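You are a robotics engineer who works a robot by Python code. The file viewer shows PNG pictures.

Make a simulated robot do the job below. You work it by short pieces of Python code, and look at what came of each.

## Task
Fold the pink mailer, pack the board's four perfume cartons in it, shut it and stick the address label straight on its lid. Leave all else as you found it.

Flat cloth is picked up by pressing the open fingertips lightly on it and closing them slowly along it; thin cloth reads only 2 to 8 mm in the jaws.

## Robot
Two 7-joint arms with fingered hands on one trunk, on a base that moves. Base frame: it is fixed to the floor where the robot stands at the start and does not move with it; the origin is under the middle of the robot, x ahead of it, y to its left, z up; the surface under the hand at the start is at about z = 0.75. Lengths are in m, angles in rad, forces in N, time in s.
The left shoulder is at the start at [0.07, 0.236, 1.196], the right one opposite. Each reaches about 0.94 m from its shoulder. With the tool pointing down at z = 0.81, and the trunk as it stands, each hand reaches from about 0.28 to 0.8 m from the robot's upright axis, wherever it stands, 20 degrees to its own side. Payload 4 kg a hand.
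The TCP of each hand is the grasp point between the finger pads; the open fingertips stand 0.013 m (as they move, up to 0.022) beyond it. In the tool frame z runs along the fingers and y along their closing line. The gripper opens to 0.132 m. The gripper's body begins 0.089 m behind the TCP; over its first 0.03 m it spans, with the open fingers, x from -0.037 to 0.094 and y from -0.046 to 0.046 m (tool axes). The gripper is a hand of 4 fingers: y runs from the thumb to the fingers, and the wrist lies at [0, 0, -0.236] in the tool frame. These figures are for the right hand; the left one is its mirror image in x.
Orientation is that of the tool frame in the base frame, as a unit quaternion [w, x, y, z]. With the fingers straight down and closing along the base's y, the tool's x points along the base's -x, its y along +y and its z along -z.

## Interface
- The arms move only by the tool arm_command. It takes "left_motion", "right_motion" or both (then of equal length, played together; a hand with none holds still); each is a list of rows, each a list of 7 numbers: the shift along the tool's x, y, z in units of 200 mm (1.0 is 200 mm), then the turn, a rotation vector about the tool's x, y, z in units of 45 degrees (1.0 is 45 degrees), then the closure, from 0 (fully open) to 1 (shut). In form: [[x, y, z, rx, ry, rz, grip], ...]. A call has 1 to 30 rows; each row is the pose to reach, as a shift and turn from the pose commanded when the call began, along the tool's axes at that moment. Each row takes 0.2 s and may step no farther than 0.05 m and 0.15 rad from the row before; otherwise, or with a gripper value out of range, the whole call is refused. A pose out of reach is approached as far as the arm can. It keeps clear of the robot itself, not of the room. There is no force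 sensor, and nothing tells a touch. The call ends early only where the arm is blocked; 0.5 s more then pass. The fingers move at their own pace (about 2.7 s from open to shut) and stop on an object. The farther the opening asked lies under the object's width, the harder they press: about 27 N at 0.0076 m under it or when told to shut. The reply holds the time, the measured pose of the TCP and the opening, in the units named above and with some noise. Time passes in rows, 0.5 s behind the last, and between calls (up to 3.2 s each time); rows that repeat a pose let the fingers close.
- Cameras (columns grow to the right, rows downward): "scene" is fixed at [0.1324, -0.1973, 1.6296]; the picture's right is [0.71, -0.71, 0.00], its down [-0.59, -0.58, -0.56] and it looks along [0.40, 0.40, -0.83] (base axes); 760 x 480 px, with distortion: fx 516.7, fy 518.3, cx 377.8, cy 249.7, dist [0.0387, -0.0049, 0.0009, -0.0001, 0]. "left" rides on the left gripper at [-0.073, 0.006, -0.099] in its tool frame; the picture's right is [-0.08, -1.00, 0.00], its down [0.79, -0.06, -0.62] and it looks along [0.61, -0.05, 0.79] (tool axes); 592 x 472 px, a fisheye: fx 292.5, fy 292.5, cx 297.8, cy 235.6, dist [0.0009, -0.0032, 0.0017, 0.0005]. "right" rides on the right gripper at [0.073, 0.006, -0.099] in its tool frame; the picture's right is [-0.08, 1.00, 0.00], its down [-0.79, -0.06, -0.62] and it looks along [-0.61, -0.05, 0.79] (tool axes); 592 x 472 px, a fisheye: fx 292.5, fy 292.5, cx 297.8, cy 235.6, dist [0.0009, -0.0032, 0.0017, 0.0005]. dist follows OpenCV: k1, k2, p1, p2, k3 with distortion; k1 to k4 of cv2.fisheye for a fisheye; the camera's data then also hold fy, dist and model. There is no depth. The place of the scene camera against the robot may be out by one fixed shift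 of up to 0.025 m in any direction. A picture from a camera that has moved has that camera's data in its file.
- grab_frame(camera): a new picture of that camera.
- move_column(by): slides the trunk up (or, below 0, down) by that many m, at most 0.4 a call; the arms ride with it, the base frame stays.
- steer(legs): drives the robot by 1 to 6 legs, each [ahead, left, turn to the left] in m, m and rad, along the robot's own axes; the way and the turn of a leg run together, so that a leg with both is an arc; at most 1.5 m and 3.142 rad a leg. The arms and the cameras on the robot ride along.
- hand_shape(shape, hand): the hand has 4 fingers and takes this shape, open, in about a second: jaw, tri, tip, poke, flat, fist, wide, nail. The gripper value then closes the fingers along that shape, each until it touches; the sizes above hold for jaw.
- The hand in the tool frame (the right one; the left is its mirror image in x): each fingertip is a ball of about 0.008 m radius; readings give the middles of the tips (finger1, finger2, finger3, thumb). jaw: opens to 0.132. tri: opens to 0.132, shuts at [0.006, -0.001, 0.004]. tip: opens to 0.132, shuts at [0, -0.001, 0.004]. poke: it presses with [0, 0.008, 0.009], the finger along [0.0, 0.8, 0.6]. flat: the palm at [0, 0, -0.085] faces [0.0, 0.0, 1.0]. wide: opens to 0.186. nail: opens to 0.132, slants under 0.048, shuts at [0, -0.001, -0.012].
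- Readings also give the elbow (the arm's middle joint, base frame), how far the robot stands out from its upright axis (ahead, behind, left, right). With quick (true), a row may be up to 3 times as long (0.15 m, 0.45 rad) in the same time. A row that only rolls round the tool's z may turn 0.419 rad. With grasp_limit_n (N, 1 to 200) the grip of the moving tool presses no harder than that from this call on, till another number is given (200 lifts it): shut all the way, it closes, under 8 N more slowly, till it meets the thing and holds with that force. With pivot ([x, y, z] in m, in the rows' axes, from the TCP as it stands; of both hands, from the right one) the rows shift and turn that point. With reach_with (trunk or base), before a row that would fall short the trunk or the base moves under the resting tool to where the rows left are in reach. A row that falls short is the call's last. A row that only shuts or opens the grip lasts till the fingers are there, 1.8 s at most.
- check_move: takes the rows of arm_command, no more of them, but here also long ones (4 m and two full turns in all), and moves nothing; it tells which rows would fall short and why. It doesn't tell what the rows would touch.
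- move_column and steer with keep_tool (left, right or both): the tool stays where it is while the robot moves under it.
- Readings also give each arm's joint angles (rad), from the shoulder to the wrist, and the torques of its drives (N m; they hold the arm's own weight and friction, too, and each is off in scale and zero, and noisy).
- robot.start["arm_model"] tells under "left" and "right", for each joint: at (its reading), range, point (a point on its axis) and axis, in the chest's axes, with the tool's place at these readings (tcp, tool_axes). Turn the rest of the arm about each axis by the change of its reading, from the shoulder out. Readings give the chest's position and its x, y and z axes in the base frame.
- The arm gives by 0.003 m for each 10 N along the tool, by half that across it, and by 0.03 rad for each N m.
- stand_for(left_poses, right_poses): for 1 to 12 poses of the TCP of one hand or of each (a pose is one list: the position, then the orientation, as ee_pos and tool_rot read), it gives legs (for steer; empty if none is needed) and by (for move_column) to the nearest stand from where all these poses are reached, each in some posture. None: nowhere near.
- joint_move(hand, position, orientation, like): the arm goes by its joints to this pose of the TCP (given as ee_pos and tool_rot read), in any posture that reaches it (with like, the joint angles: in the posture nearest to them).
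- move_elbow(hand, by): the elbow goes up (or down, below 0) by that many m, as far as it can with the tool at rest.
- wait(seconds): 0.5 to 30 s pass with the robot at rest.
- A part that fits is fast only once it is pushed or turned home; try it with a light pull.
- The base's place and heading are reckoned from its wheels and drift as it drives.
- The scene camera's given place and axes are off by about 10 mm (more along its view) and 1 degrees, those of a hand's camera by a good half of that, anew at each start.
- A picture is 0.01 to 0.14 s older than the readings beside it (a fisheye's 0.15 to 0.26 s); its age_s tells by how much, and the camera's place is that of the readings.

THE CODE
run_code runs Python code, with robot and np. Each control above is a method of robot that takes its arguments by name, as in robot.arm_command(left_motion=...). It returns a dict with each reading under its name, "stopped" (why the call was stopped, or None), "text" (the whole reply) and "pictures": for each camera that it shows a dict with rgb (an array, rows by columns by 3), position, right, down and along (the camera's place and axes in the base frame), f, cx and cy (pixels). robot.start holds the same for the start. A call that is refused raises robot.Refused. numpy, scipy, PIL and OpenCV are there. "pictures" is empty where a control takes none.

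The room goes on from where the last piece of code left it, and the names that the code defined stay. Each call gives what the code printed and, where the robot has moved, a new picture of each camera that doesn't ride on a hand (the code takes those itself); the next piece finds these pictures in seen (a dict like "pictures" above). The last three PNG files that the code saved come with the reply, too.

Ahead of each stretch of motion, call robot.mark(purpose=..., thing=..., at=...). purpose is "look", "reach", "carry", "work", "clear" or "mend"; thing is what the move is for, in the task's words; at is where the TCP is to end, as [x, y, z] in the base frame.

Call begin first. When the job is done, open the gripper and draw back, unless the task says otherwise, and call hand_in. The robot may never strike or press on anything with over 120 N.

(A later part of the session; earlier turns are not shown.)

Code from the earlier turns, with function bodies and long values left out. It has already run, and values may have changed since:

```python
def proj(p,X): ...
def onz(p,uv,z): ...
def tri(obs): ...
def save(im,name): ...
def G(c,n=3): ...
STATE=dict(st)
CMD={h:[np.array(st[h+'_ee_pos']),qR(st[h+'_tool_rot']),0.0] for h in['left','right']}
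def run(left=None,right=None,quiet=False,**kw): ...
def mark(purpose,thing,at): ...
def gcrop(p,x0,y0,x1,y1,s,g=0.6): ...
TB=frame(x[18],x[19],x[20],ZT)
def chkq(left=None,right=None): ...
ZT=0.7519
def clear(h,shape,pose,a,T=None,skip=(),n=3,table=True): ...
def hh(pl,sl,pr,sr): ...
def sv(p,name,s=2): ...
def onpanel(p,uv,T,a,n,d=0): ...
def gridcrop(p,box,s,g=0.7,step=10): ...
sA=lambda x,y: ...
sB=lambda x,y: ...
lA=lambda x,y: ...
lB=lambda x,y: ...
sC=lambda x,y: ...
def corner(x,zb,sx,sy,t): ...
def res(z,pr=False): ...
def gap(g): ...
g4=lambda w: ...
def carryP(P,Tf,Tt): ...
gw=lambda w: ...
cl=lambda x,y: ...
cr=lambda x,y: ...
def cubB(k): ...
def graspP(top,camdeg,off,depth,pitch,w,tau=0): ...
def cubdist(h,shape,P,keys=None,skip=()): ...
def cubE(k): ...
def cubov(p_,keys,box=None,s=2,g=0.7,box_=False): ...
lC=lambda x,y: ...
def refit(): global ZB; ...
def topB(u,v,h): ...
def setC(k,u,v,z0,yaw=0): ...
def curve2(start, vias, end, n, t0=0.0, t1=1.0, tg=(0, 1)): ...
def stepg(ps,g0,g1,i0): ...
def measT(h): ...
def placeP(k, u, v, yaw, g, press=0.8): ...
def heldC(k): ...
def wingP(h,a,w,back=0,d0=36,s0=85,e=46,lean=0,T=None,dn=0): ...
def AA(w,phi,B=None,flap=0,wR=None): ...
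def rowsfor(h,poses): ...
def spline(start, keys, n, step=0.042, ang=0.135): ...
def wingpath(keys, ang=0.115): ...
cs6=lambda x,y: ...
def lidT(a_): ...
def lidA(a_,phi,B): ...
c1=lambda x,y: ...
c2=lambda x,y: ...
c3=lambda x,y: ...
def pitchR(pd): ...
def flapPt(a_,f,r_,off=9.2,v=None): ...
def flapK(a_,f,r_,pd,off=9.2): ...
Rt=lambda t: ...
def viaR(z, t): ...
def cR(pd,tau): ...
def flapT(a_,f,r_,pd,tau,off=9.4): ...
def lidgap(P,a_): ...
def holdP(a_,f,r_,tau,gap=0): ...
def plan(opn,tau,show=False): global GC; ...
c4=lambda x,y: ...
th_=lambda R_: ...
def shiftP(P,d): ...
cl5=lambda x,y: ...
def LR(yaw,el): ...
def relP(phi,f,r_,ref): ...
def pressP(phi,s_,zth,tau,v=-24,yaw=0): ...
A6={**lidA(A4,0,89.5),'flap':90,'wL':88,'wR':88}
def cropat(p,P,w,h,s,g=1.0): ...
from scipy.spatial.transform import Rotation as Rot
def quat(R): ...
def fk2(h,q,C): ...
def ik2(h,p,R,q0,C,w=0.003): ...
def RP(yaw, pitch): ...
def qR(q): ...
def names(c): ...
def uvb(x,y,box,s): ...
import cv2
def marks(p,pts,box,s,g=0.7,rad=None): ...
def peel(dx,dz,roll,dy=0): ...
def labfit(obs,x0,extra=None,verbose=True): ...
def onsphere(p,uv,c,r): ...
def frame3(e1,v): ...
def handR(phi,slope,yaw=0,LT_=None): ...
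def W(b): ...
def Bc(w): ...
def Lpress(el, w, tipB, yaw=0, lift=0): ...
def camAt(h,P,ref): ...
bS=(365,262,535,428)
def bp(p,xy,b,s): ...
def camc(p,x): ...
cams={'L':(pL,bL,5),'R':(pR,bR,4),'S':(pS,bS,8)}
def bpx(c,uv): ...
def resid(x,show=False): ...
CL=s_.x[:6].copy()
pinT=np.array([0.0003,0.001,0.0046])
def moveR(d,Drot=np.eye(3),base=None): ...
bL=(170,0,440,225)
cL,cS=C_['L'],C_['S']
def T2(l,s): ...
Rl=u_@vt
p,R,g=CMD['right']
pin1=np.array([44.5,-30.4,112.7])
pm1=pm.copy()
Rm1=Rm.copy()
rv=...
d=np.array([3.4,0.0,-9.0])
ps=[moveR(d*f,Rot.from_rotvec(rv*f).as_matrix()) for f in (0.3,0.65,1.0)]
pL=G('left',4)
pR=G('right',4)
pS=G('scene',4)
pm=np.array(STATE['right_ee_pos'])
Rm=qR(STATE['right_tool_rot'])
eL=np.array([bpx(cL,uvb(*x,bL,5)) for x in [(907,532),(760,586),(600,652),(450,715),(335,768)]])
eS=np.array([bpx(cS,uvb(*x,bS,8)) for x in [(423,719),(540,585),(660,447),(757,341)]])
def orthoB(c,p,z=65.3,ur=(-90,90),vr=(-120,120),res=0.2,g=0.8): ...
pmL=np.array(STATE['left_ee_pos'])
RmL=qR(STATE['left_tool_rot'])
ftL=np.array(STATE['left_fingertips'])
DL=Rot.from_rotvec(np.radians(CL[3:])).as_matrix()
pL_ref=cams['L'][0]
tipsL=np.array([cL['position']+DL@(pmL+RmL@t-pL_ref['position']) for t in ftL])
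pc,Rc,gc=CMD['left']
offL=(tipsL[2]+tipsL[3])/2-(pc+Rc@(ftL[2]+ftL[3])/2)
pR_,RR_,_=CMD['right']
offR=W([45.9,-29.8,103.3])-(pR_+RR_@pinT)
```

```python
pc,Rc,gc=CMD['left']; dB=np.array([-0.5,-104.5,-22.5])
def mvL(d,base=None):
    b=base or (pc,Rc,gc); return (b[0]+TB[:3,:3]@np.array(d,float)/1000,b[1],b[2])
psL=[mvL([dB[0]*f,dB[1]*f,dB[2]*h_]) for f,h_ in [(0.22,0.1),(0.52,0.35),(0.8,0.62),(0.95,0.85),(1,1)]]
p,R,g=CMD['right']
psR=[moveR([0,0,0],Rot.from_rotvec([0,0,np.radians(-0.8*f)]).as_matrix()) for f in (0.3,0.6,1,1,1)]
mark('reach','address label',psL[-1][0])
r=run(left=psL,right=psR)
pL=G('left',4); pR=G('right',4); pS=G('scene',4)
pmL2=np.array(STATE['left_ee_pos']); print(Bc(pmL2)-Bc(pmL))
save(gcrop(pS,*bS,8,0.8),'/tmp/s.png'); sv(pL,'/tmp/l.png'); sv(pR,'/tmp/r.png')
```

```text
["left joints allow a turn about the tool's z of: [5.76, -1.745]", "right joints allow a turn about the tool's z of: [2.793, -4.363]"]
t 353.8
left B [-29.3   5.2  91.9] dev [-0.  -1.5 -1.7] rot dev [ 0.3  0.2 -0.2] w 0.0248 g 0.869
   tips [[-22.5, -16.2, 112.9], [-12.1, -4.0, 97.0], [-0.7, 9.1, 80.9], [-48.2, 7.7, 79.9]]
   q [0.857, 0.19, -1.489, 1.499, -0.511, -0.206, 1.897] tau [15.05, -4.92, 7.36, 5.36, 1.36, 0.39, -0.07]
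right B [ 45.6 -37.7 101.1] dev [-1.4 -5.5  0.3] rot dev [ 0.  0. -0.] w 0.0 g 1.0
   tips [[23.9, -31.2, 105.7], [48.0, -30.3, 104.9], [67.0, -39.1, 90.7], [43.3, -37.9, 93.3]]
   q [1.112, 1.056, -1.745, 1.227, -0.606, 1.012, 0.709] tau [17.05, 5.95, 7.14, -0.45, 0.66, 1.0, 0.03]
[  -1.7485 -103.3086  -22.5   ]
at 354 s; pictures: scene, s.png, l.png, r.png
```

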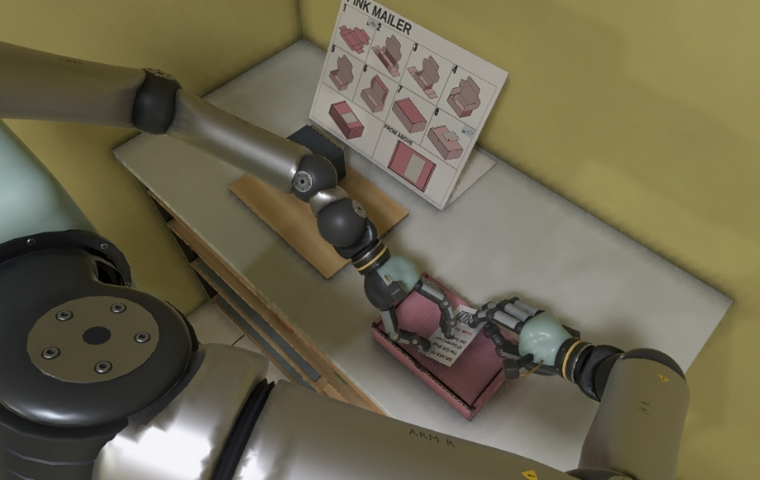

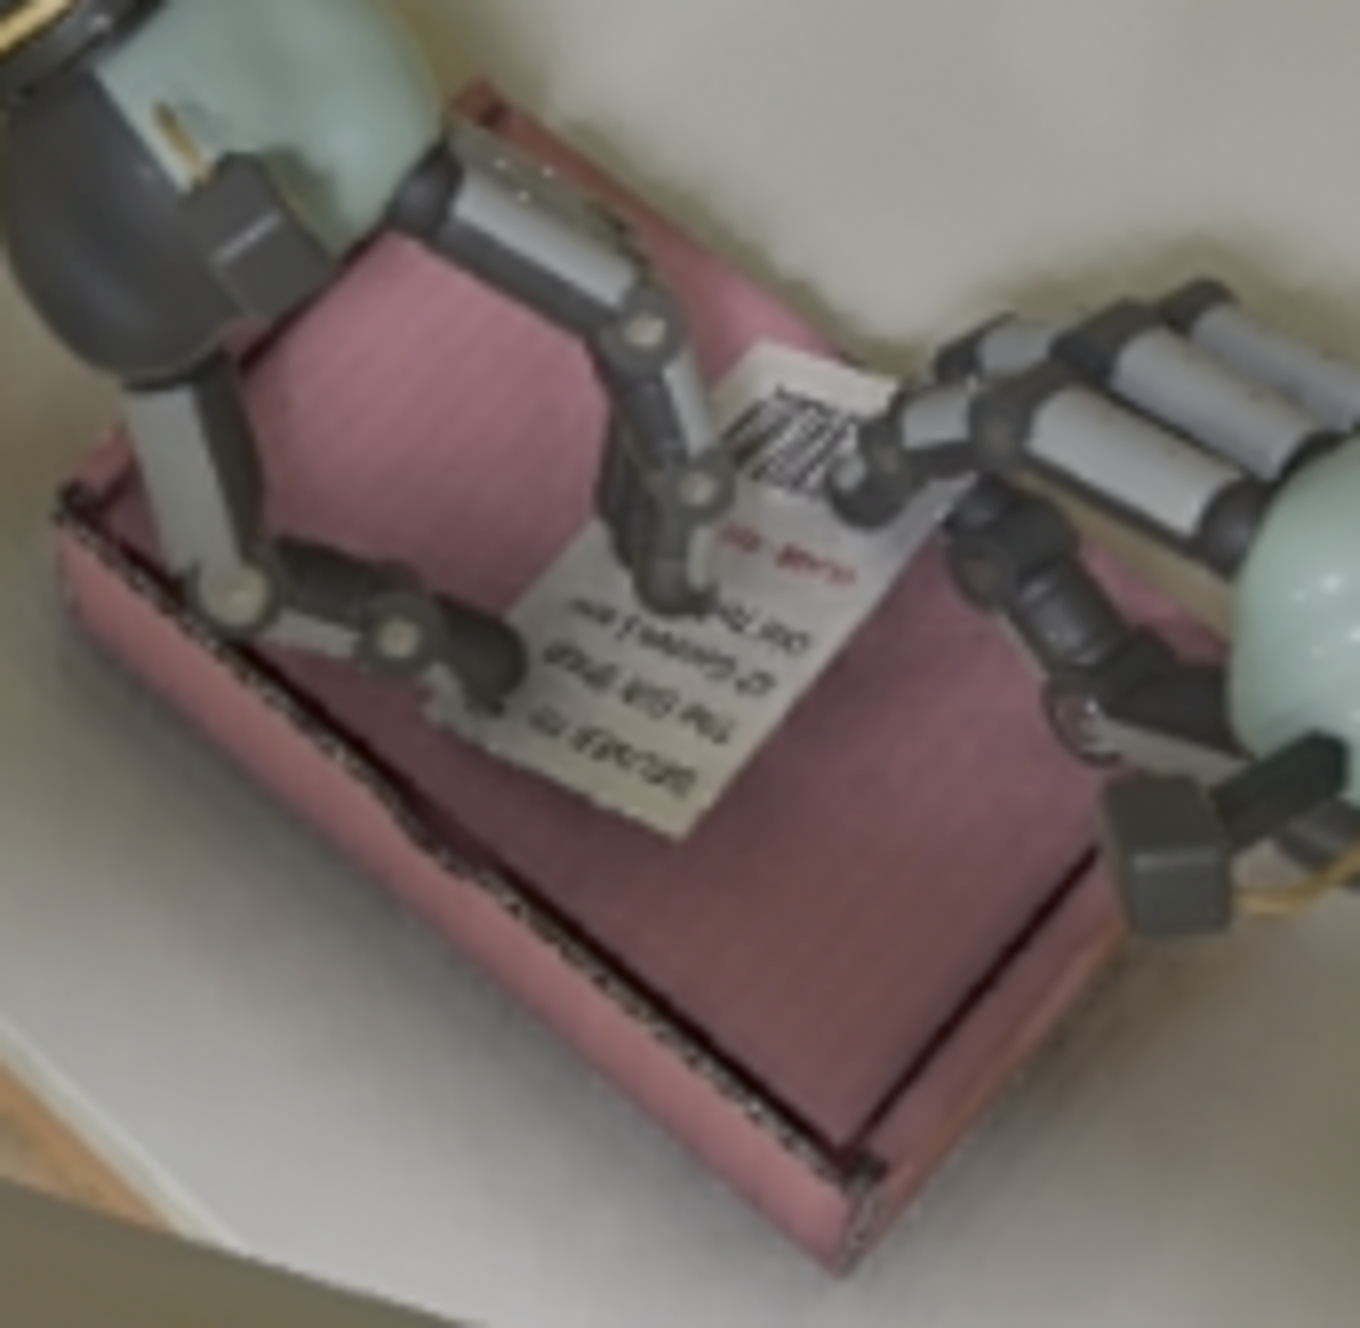

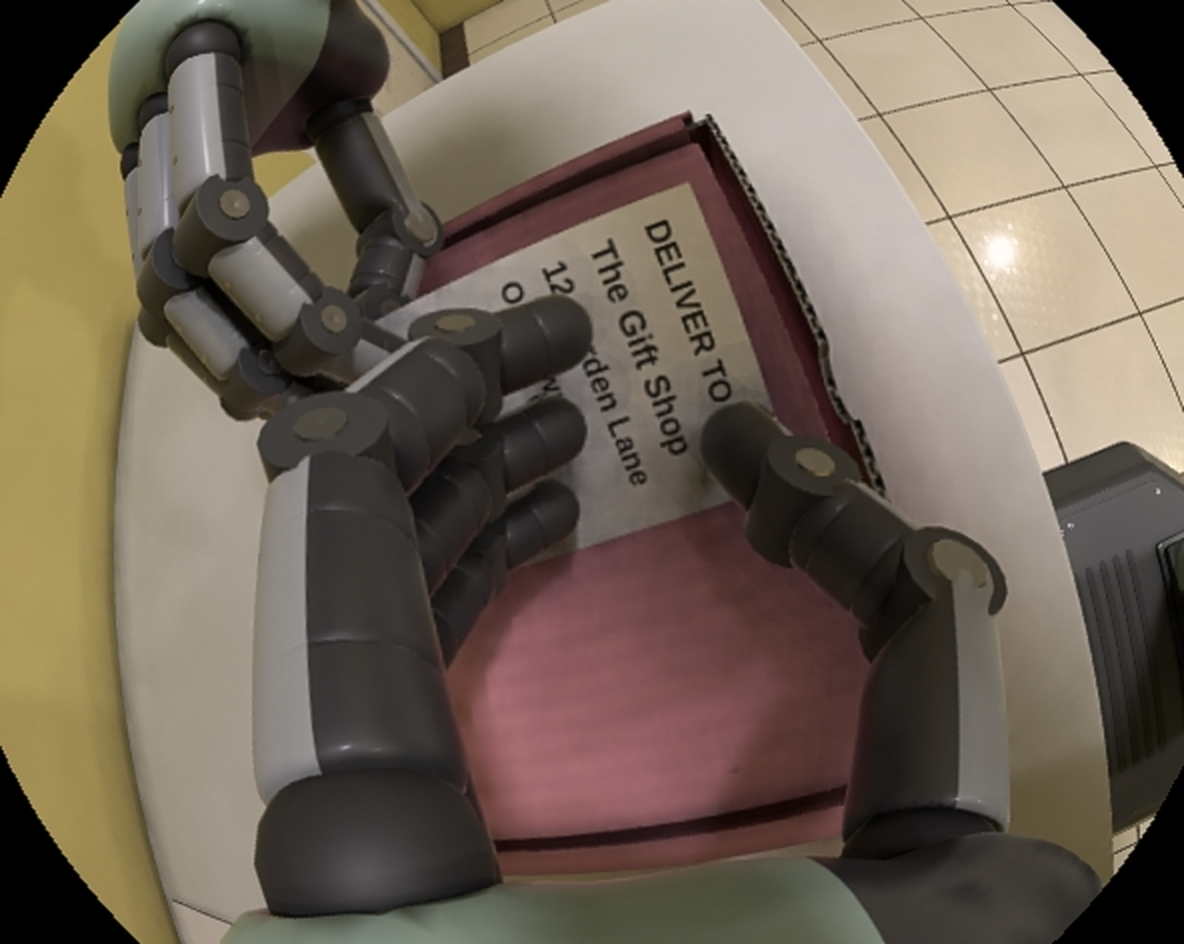

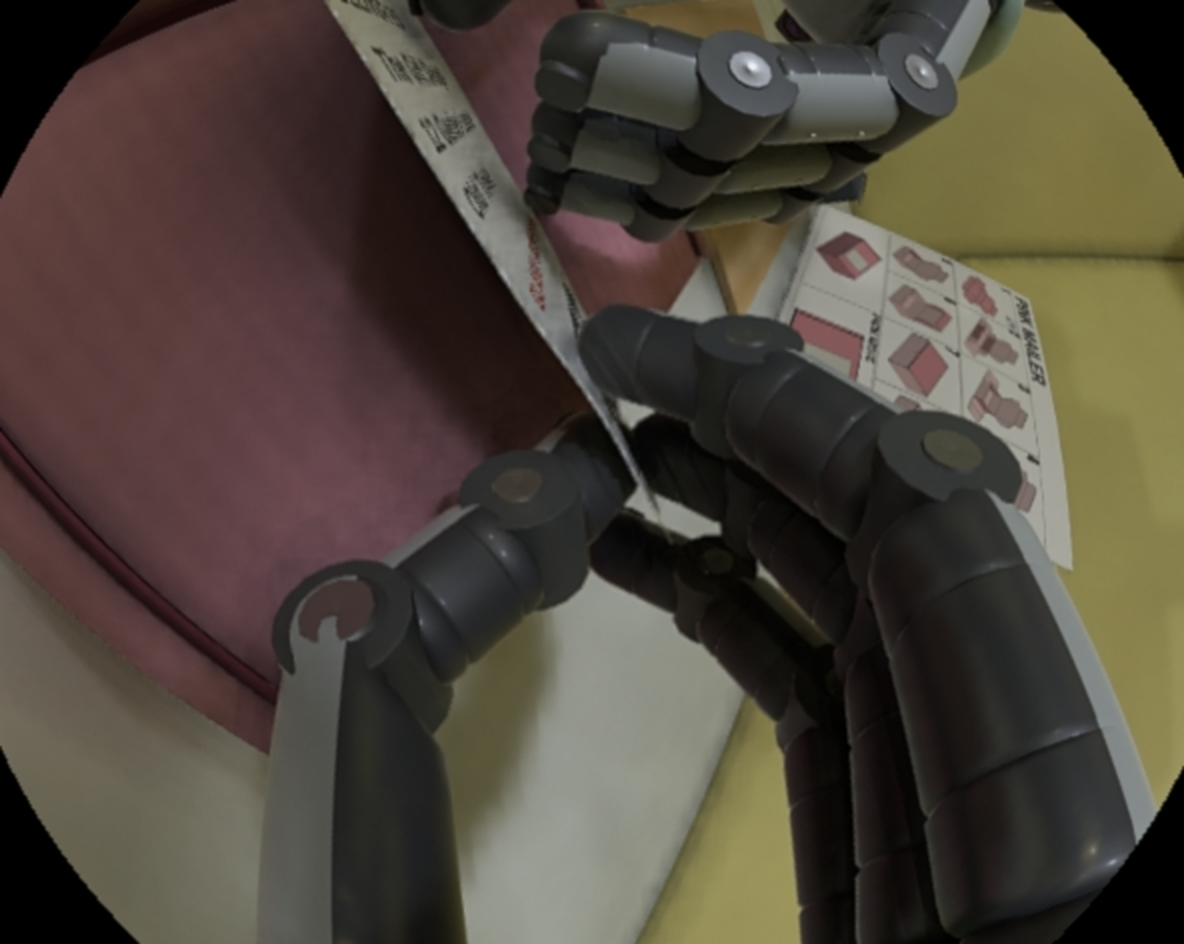

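```python
pc,Rc,gc=CMD['left']
psL=[mvL(d) for d in [(0.5,-0.5,-3),(0.5,-0.8,-3.7),(0.5,-1,-4.3),(0.5,-1.8,-7),(0.5,-2.6,-10),(0.5,-3.2,-13)]]
p,R,g=CMD['right']; go=gw(12)
psR=[(p,R,1.0),(p+R[:,1]*0.002,R,go),(p+R[:,1]*0.004,R,go),(p+R[:,1]*0.0035,R,go),(p+R[:,1]*0.003,R,go),(p+R[:,1]*0.0025,R,go)]
print(hh([(a+offL,b,c) for a,b,c in psL],'wide',[(a+offR,b,c) for a,b,c in psR],'wide'),clear('right','wide',(psR[-1][0]+offR,R,go),A6,n=2))
mark('work','address label',psL[-1][0])
tq0=np.array(STATE['left_joint torques'])
r=run(left=psL,right=psR)
pL=G('left',4); pR=G('right',4); pS=G('scene',4)
print(Bc(STATE['left_ee_pos'])-Bc(pmL2),STATE['left_fingertips'],STATE['right_fingertips'])
save(gcrop(pS,*bS,8,0.8),'/tmp/s.png'); sv(pL,'/tmp/l.png'); sv(pR,'/tmp/r.png')
```

```text
(21.7, 5, 'f1M', 'f1tip') [('lid', (13.9, 'thP')), ('rR', (14.6, 'thP'))]
["left joints allow a turn about the tool's z of: [5.76, -1.745]", "right joints allow a turn about the tool's z of: [2.793, -4.363]"]
t 355.5
left B [-28.3   1.9  81.9] dev [ 0.5 -1.6  1.3] rot dev [ 0.1  0.2 -0.2] w 0.0249 g 0.869
   tips [[-21.5, -19.4, 102.9], [-11.0, -7.2, 87.0], [0.9, 5.0, 71.3], [-45.6, 4.8, 72.8]]
   q [0.841, 0.173, -1.496, 1.459, -0.496, -0.19, 1.873] tau [13.76, -2.99, 4.6, 3.89, 0.6, -0.3, -0.02]
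right B [ 46.5 -36.2 104.2] dev [-1.3 -5.1  1.4] rot dev [-0.  -0.1 -0.1] w 0.0141 g 0.945
   tips [[29.1, -22.4, 118.1], [49.6, -25.6, 111.8], [72.0, -29.8, 105.2], [40.6, -41.6, 88.4]]
   q [1.115, 1.056, -1.744, 1.23, -0.611, 1.012, 0.71] tau [16.11, 5.38, 7.94, 0.99, 0.42, 0.88, 0.05]
[  1.0144  -3.2956 -10.    ] [[-0.023, 0.0197, 0.0052], [-0.0004, 0.0195, 0.0053], [0.0228, 0.0207, 0.0053], [-0.0002, -0.0196, 0.0022]] [[0.0225, 0.0123, 0.0052], [0.0008, 0.0121, 0.0058], [-0.0229, 0.0118, 0.0056], [0.0003, -0.0175, 0.0027]]
at 355 s; pictures: scene, s.png, l.png, r.png
```

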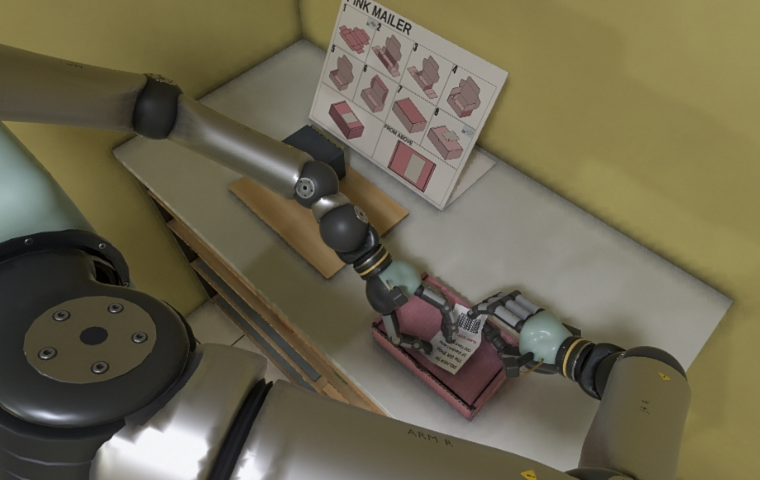

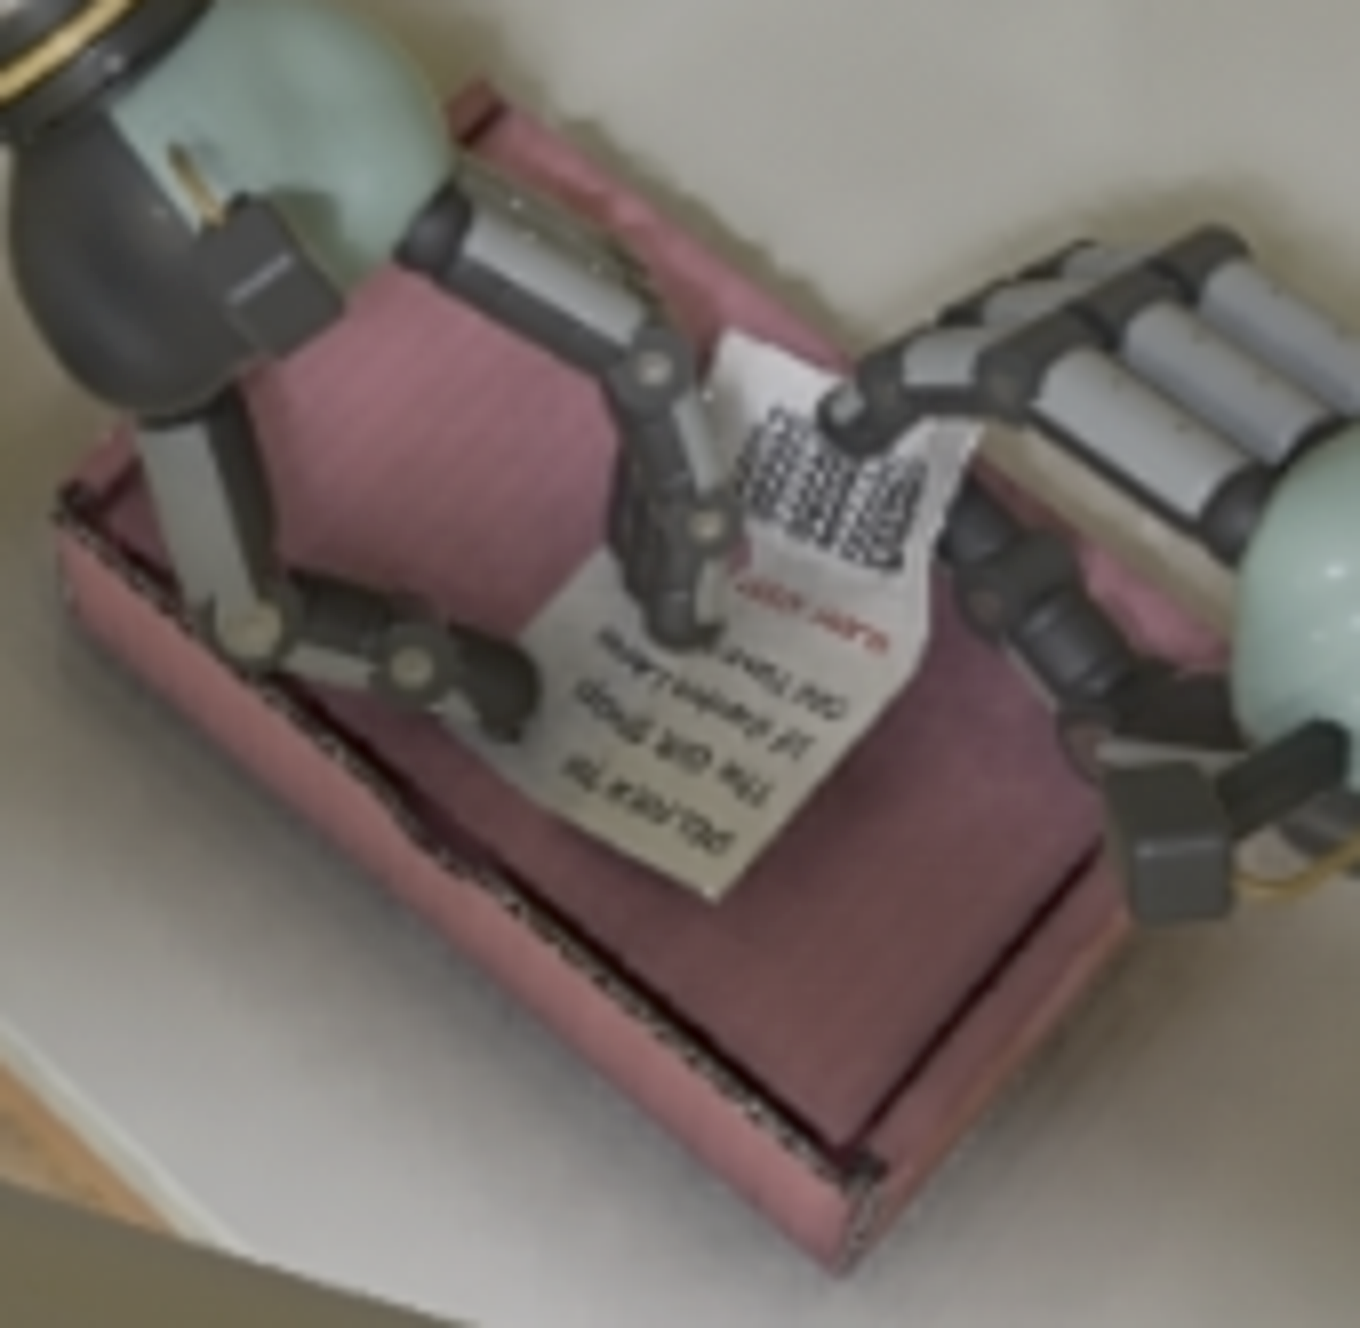

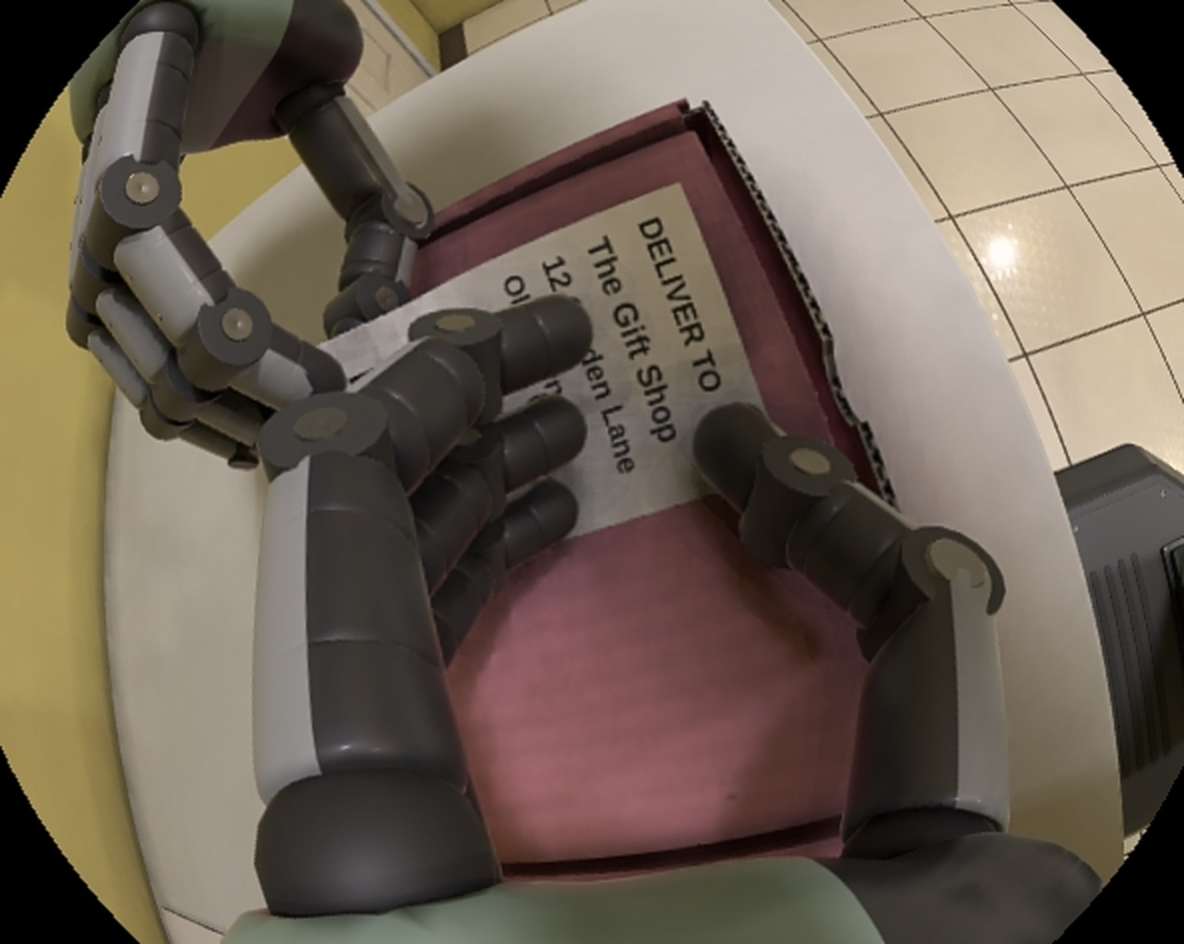

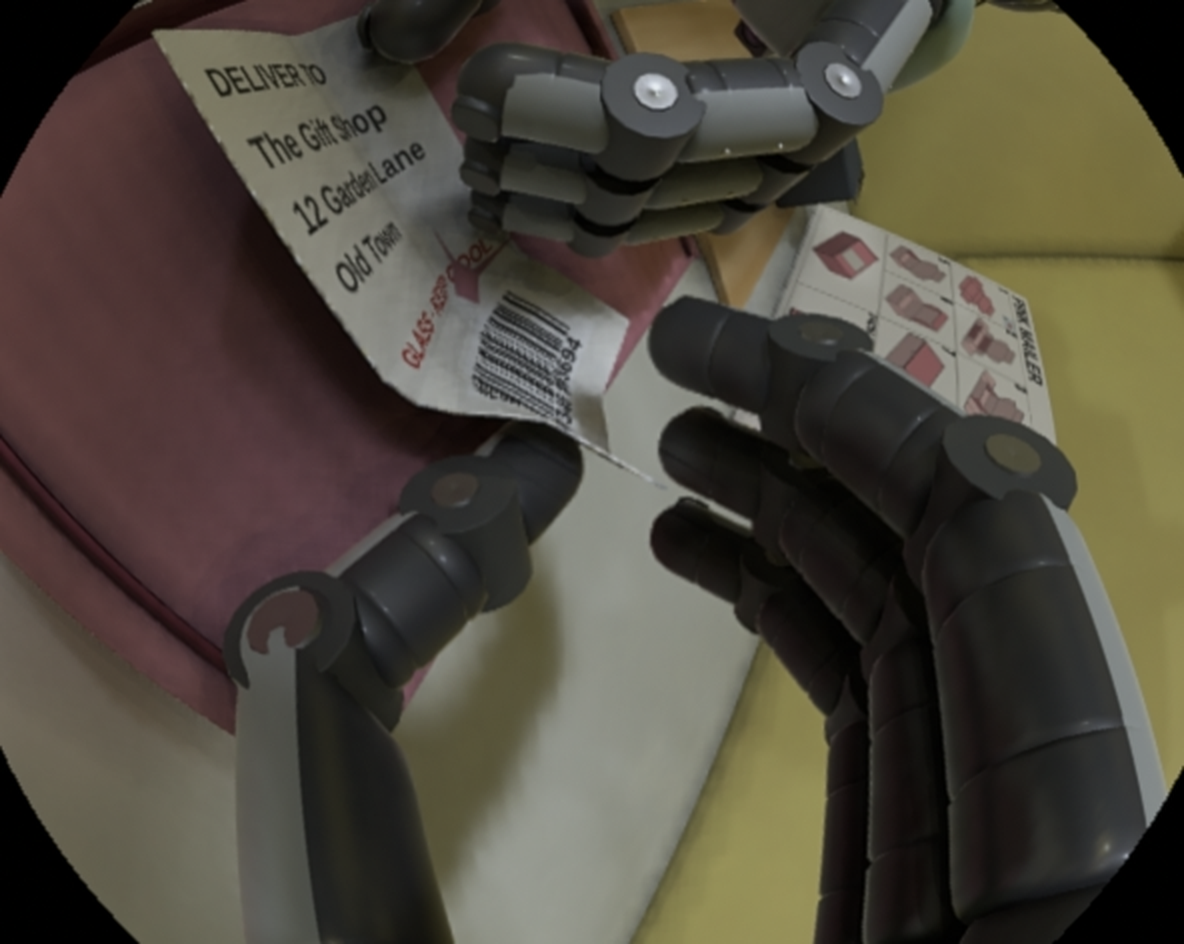

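```python
p,R,g=CMD['right']
psR=[(p+TB[:3,:3]@np.array(d)/1000,R,g) for d in [(3,-6,-1),(7,-15,-1),(11,-27,0),(13,-42,5),(14,-55,14)]]
for P in psR: print(clear('right','wide',(P[0]+offR,P[1],P[2]),A6,n=1))
mark('clear','address label',psR[-1][0])
r=run(right=psR)
pL=G('left',4); pR=G('right',4); pS=G('scene',4)
save(gcrop(pS,*bS,8,0.8),'/tmp/s.png'); sv(pL,'/tmp/l.png'); sv(pR,'/tmp/r.png')
```

```text
[('rR', (12.2, 'thP'))]
[('rR', (11.9, 'thP'))]
[('rR', (15.3, 'thP'))]
[('lid', (22.9, 'thtip'))]
[('lid', (31.9, 'thtip'))]
["right joints allow a turn about the tool's z of: [2.967, -4.887]"]
t 357.1
right B [ 57.7 -90.1 118.8] dev [-4.1 -4.   2. ] rot dev [ 0.  0. -0.] w 0.0102 g 0.945
   tips [[40.6, -75.9, 134.0], [60.9, -79.5, 126.4], [83.2, -83.7, 119.7], [54.2, -93.1, 107.3]]
   q [1.218, 1.026, -1.873, 1.052, -0.679, 1.182, 0.621] tau [18.69, 5.62, 6.71, -1.36, 0.35, 1.11, 0.01]
at 357 s; pictures: scene, s.png, l.png, r.png
```

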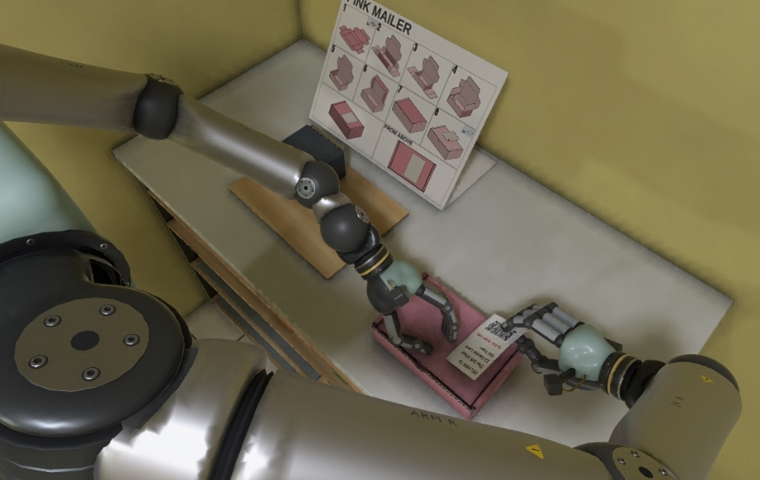

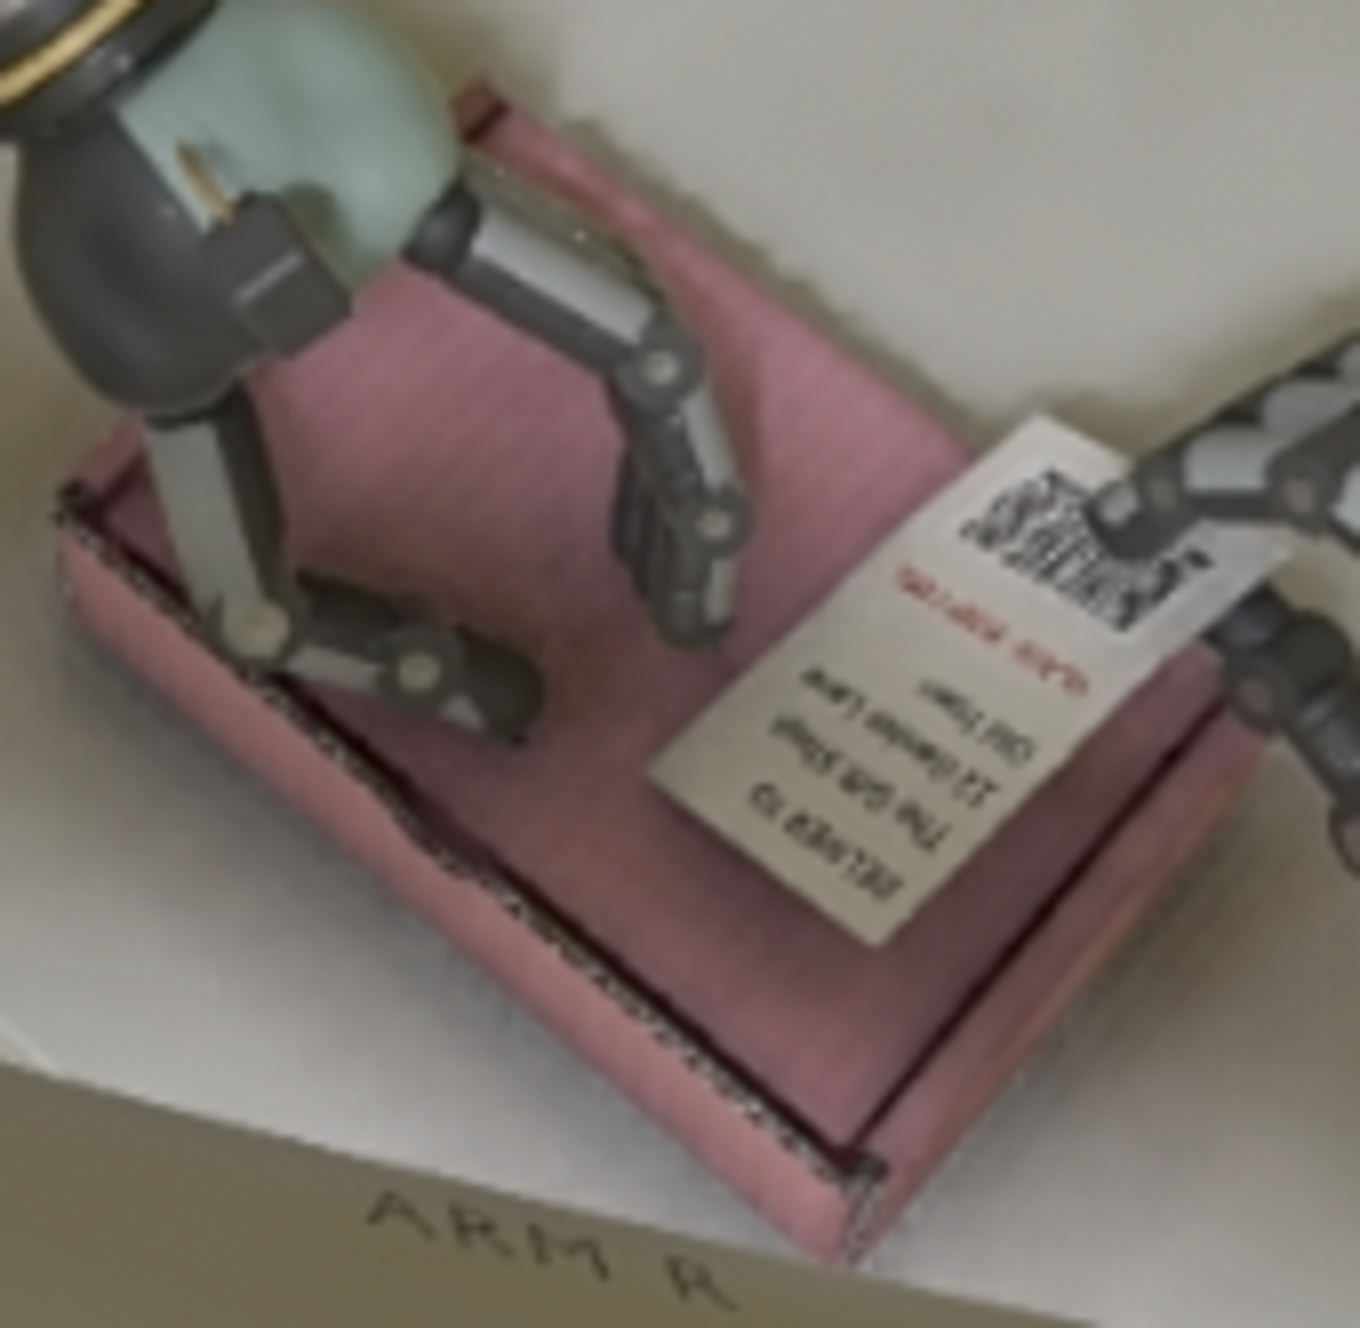

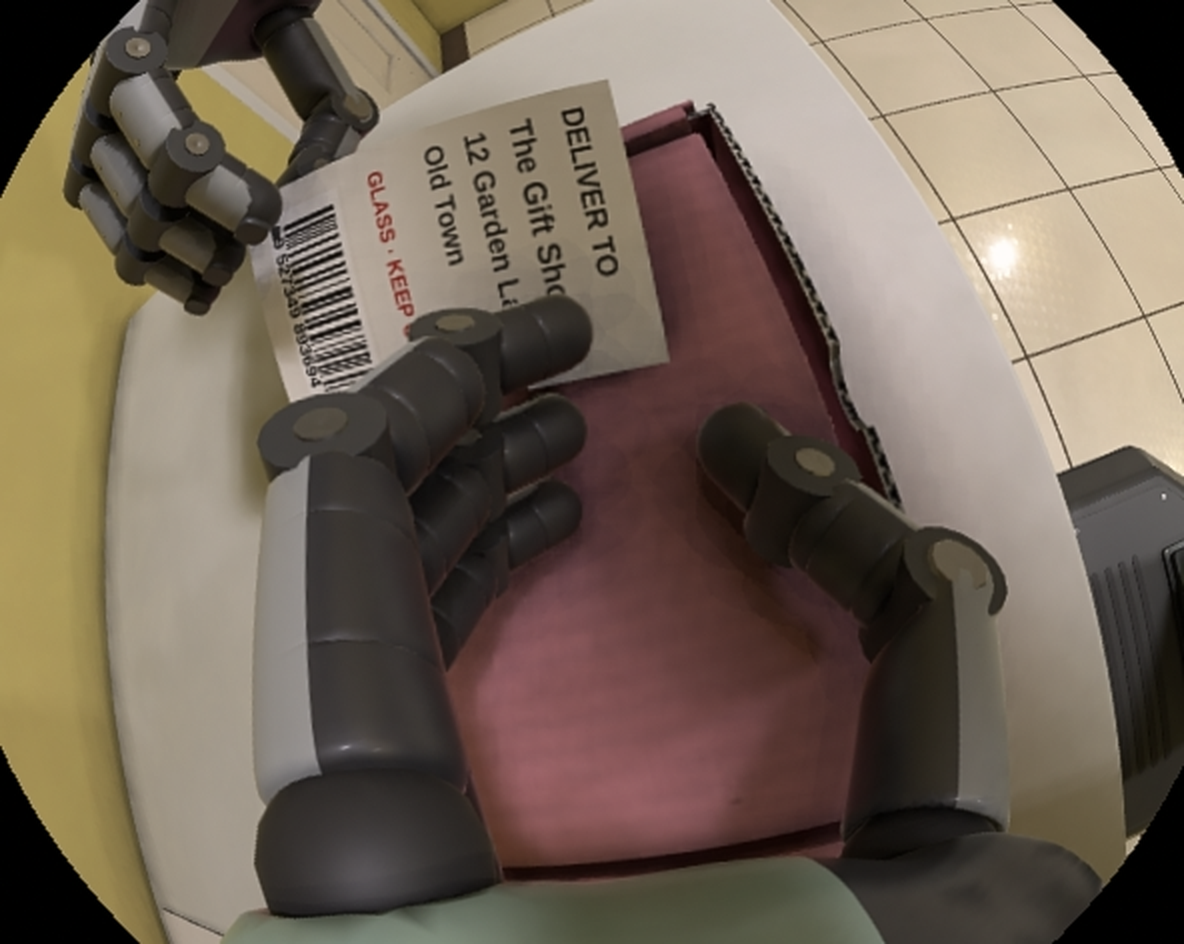

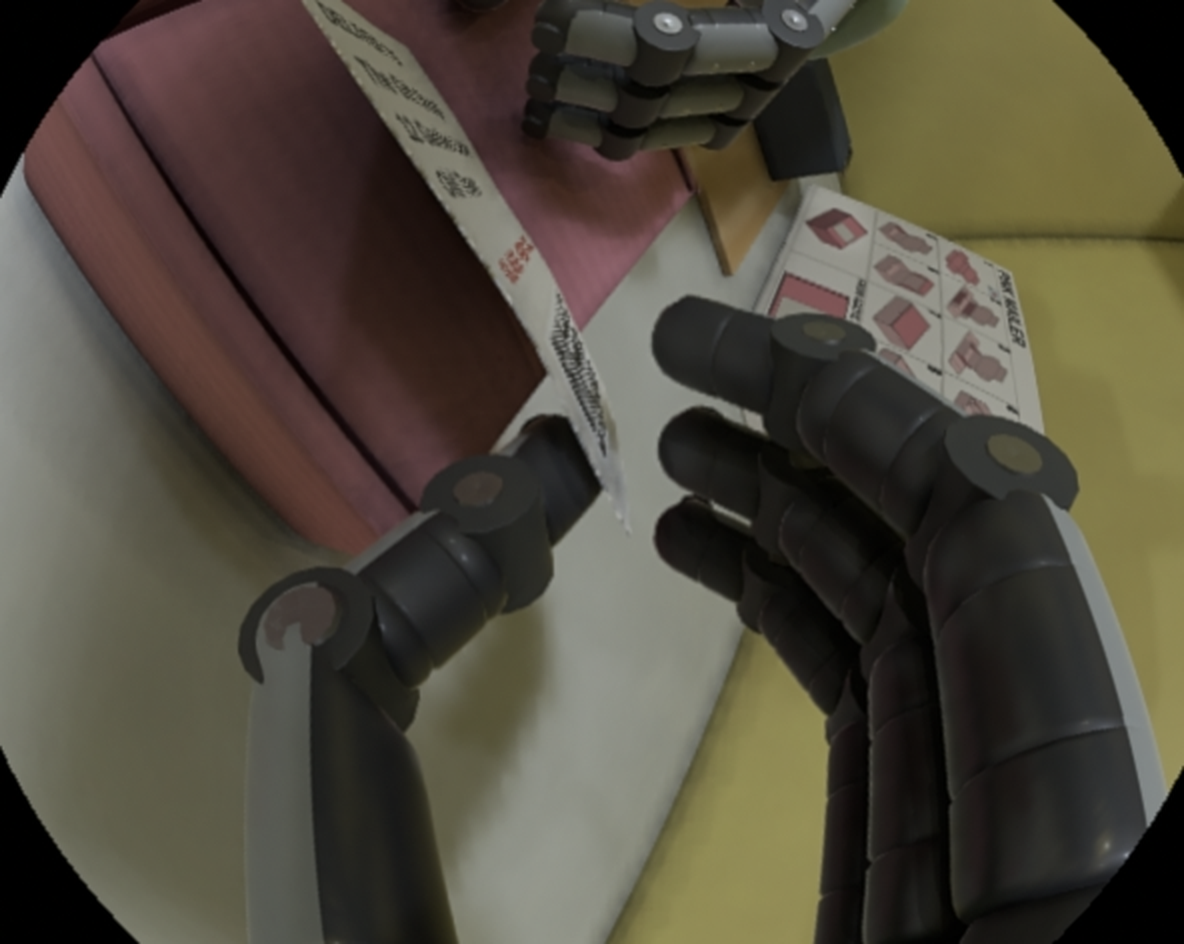

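```python
def lidcamL(pic):
    # left camera in the lid frame: same correction as at the fit, applied to the new place
    return camc(pic,CL)
cL2=lidcamL(pL); cS2=dict(cS,rgb=pS['rgb'])
def T3(l,s):
    P,e=tri([(cL2,np.array(l)/2-0.25),(cS,uvb(*s,bS,8))]); return np.round(Bc(P),1),np.round(e,1).tolist()
print('B',T3((668,361),(646,773)),'A',T3((608,80),(877,951)))
for z in (66,72,80,90): print('C',np.round(Bc(np.ravel(onz(cS,uvb(1038,414,bS,8),ZT+z/1000))),1))
for z in (110,118,125): print('D',np.round(Bc(np.ravel(onz(cS,uvb(1292,545,bS,8),ZT+z/1000))),1))
print('spot',T3((277,237),(1195,557)))
print(STATE['right_fingertips'],STATE['left_fingertips'],STATE['left_joint torques'])
save(gcrop(pR,230,170,380,300,8,0.6),'/tmp/r.png'); save(gcrop(pL,80,60,210,190,8,0.7),'/tmp/l.png'); save(orthoB(cL2,pL),'/tmp/o.png')
```

```text
B (array([-32.7, -23.1,  62.6]), [[3.5, 0.4], [1.0, -0.5]]) A (array([-46.1, -84.5, 104.4]), [[3.0, 0.0], [0.8, -0.6]])
C [ 83.9 -33.1  66. ]
C [ 80.8 -34.1  72. ]
C [ 76.6 -35.5  80. ]
C [ 71.4 -37.3  90. ]
D [ 71.7 -94.1 110. ]
D [ 67.4 -95.  118. ]
D [ 63.6 -95.7 125. ]
spot (array([ 54.7, -82.1, 115.3]), [[1.3, -0.6], [0.2, -0.5]])
[[0.0227, 0.0136, 0.005], [0.0008, 0.0121, 0.0058], [-0.0229, 0.0118, 0.0056], [-0.0004, -0.0121, 0.0027]] [[-0.023, 0.0197, 0.0052], [-0.0004, 0.0195, 0.0053], [0.0229, 0.0198, 0.0054], [-0.0003, -0.0208, 0.0038]] [12.73, -2.68, 3.44, 3.44, -0.1, -0.3, -0.15]
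at 357 s; pictures: r.png, l.png, o.png
```

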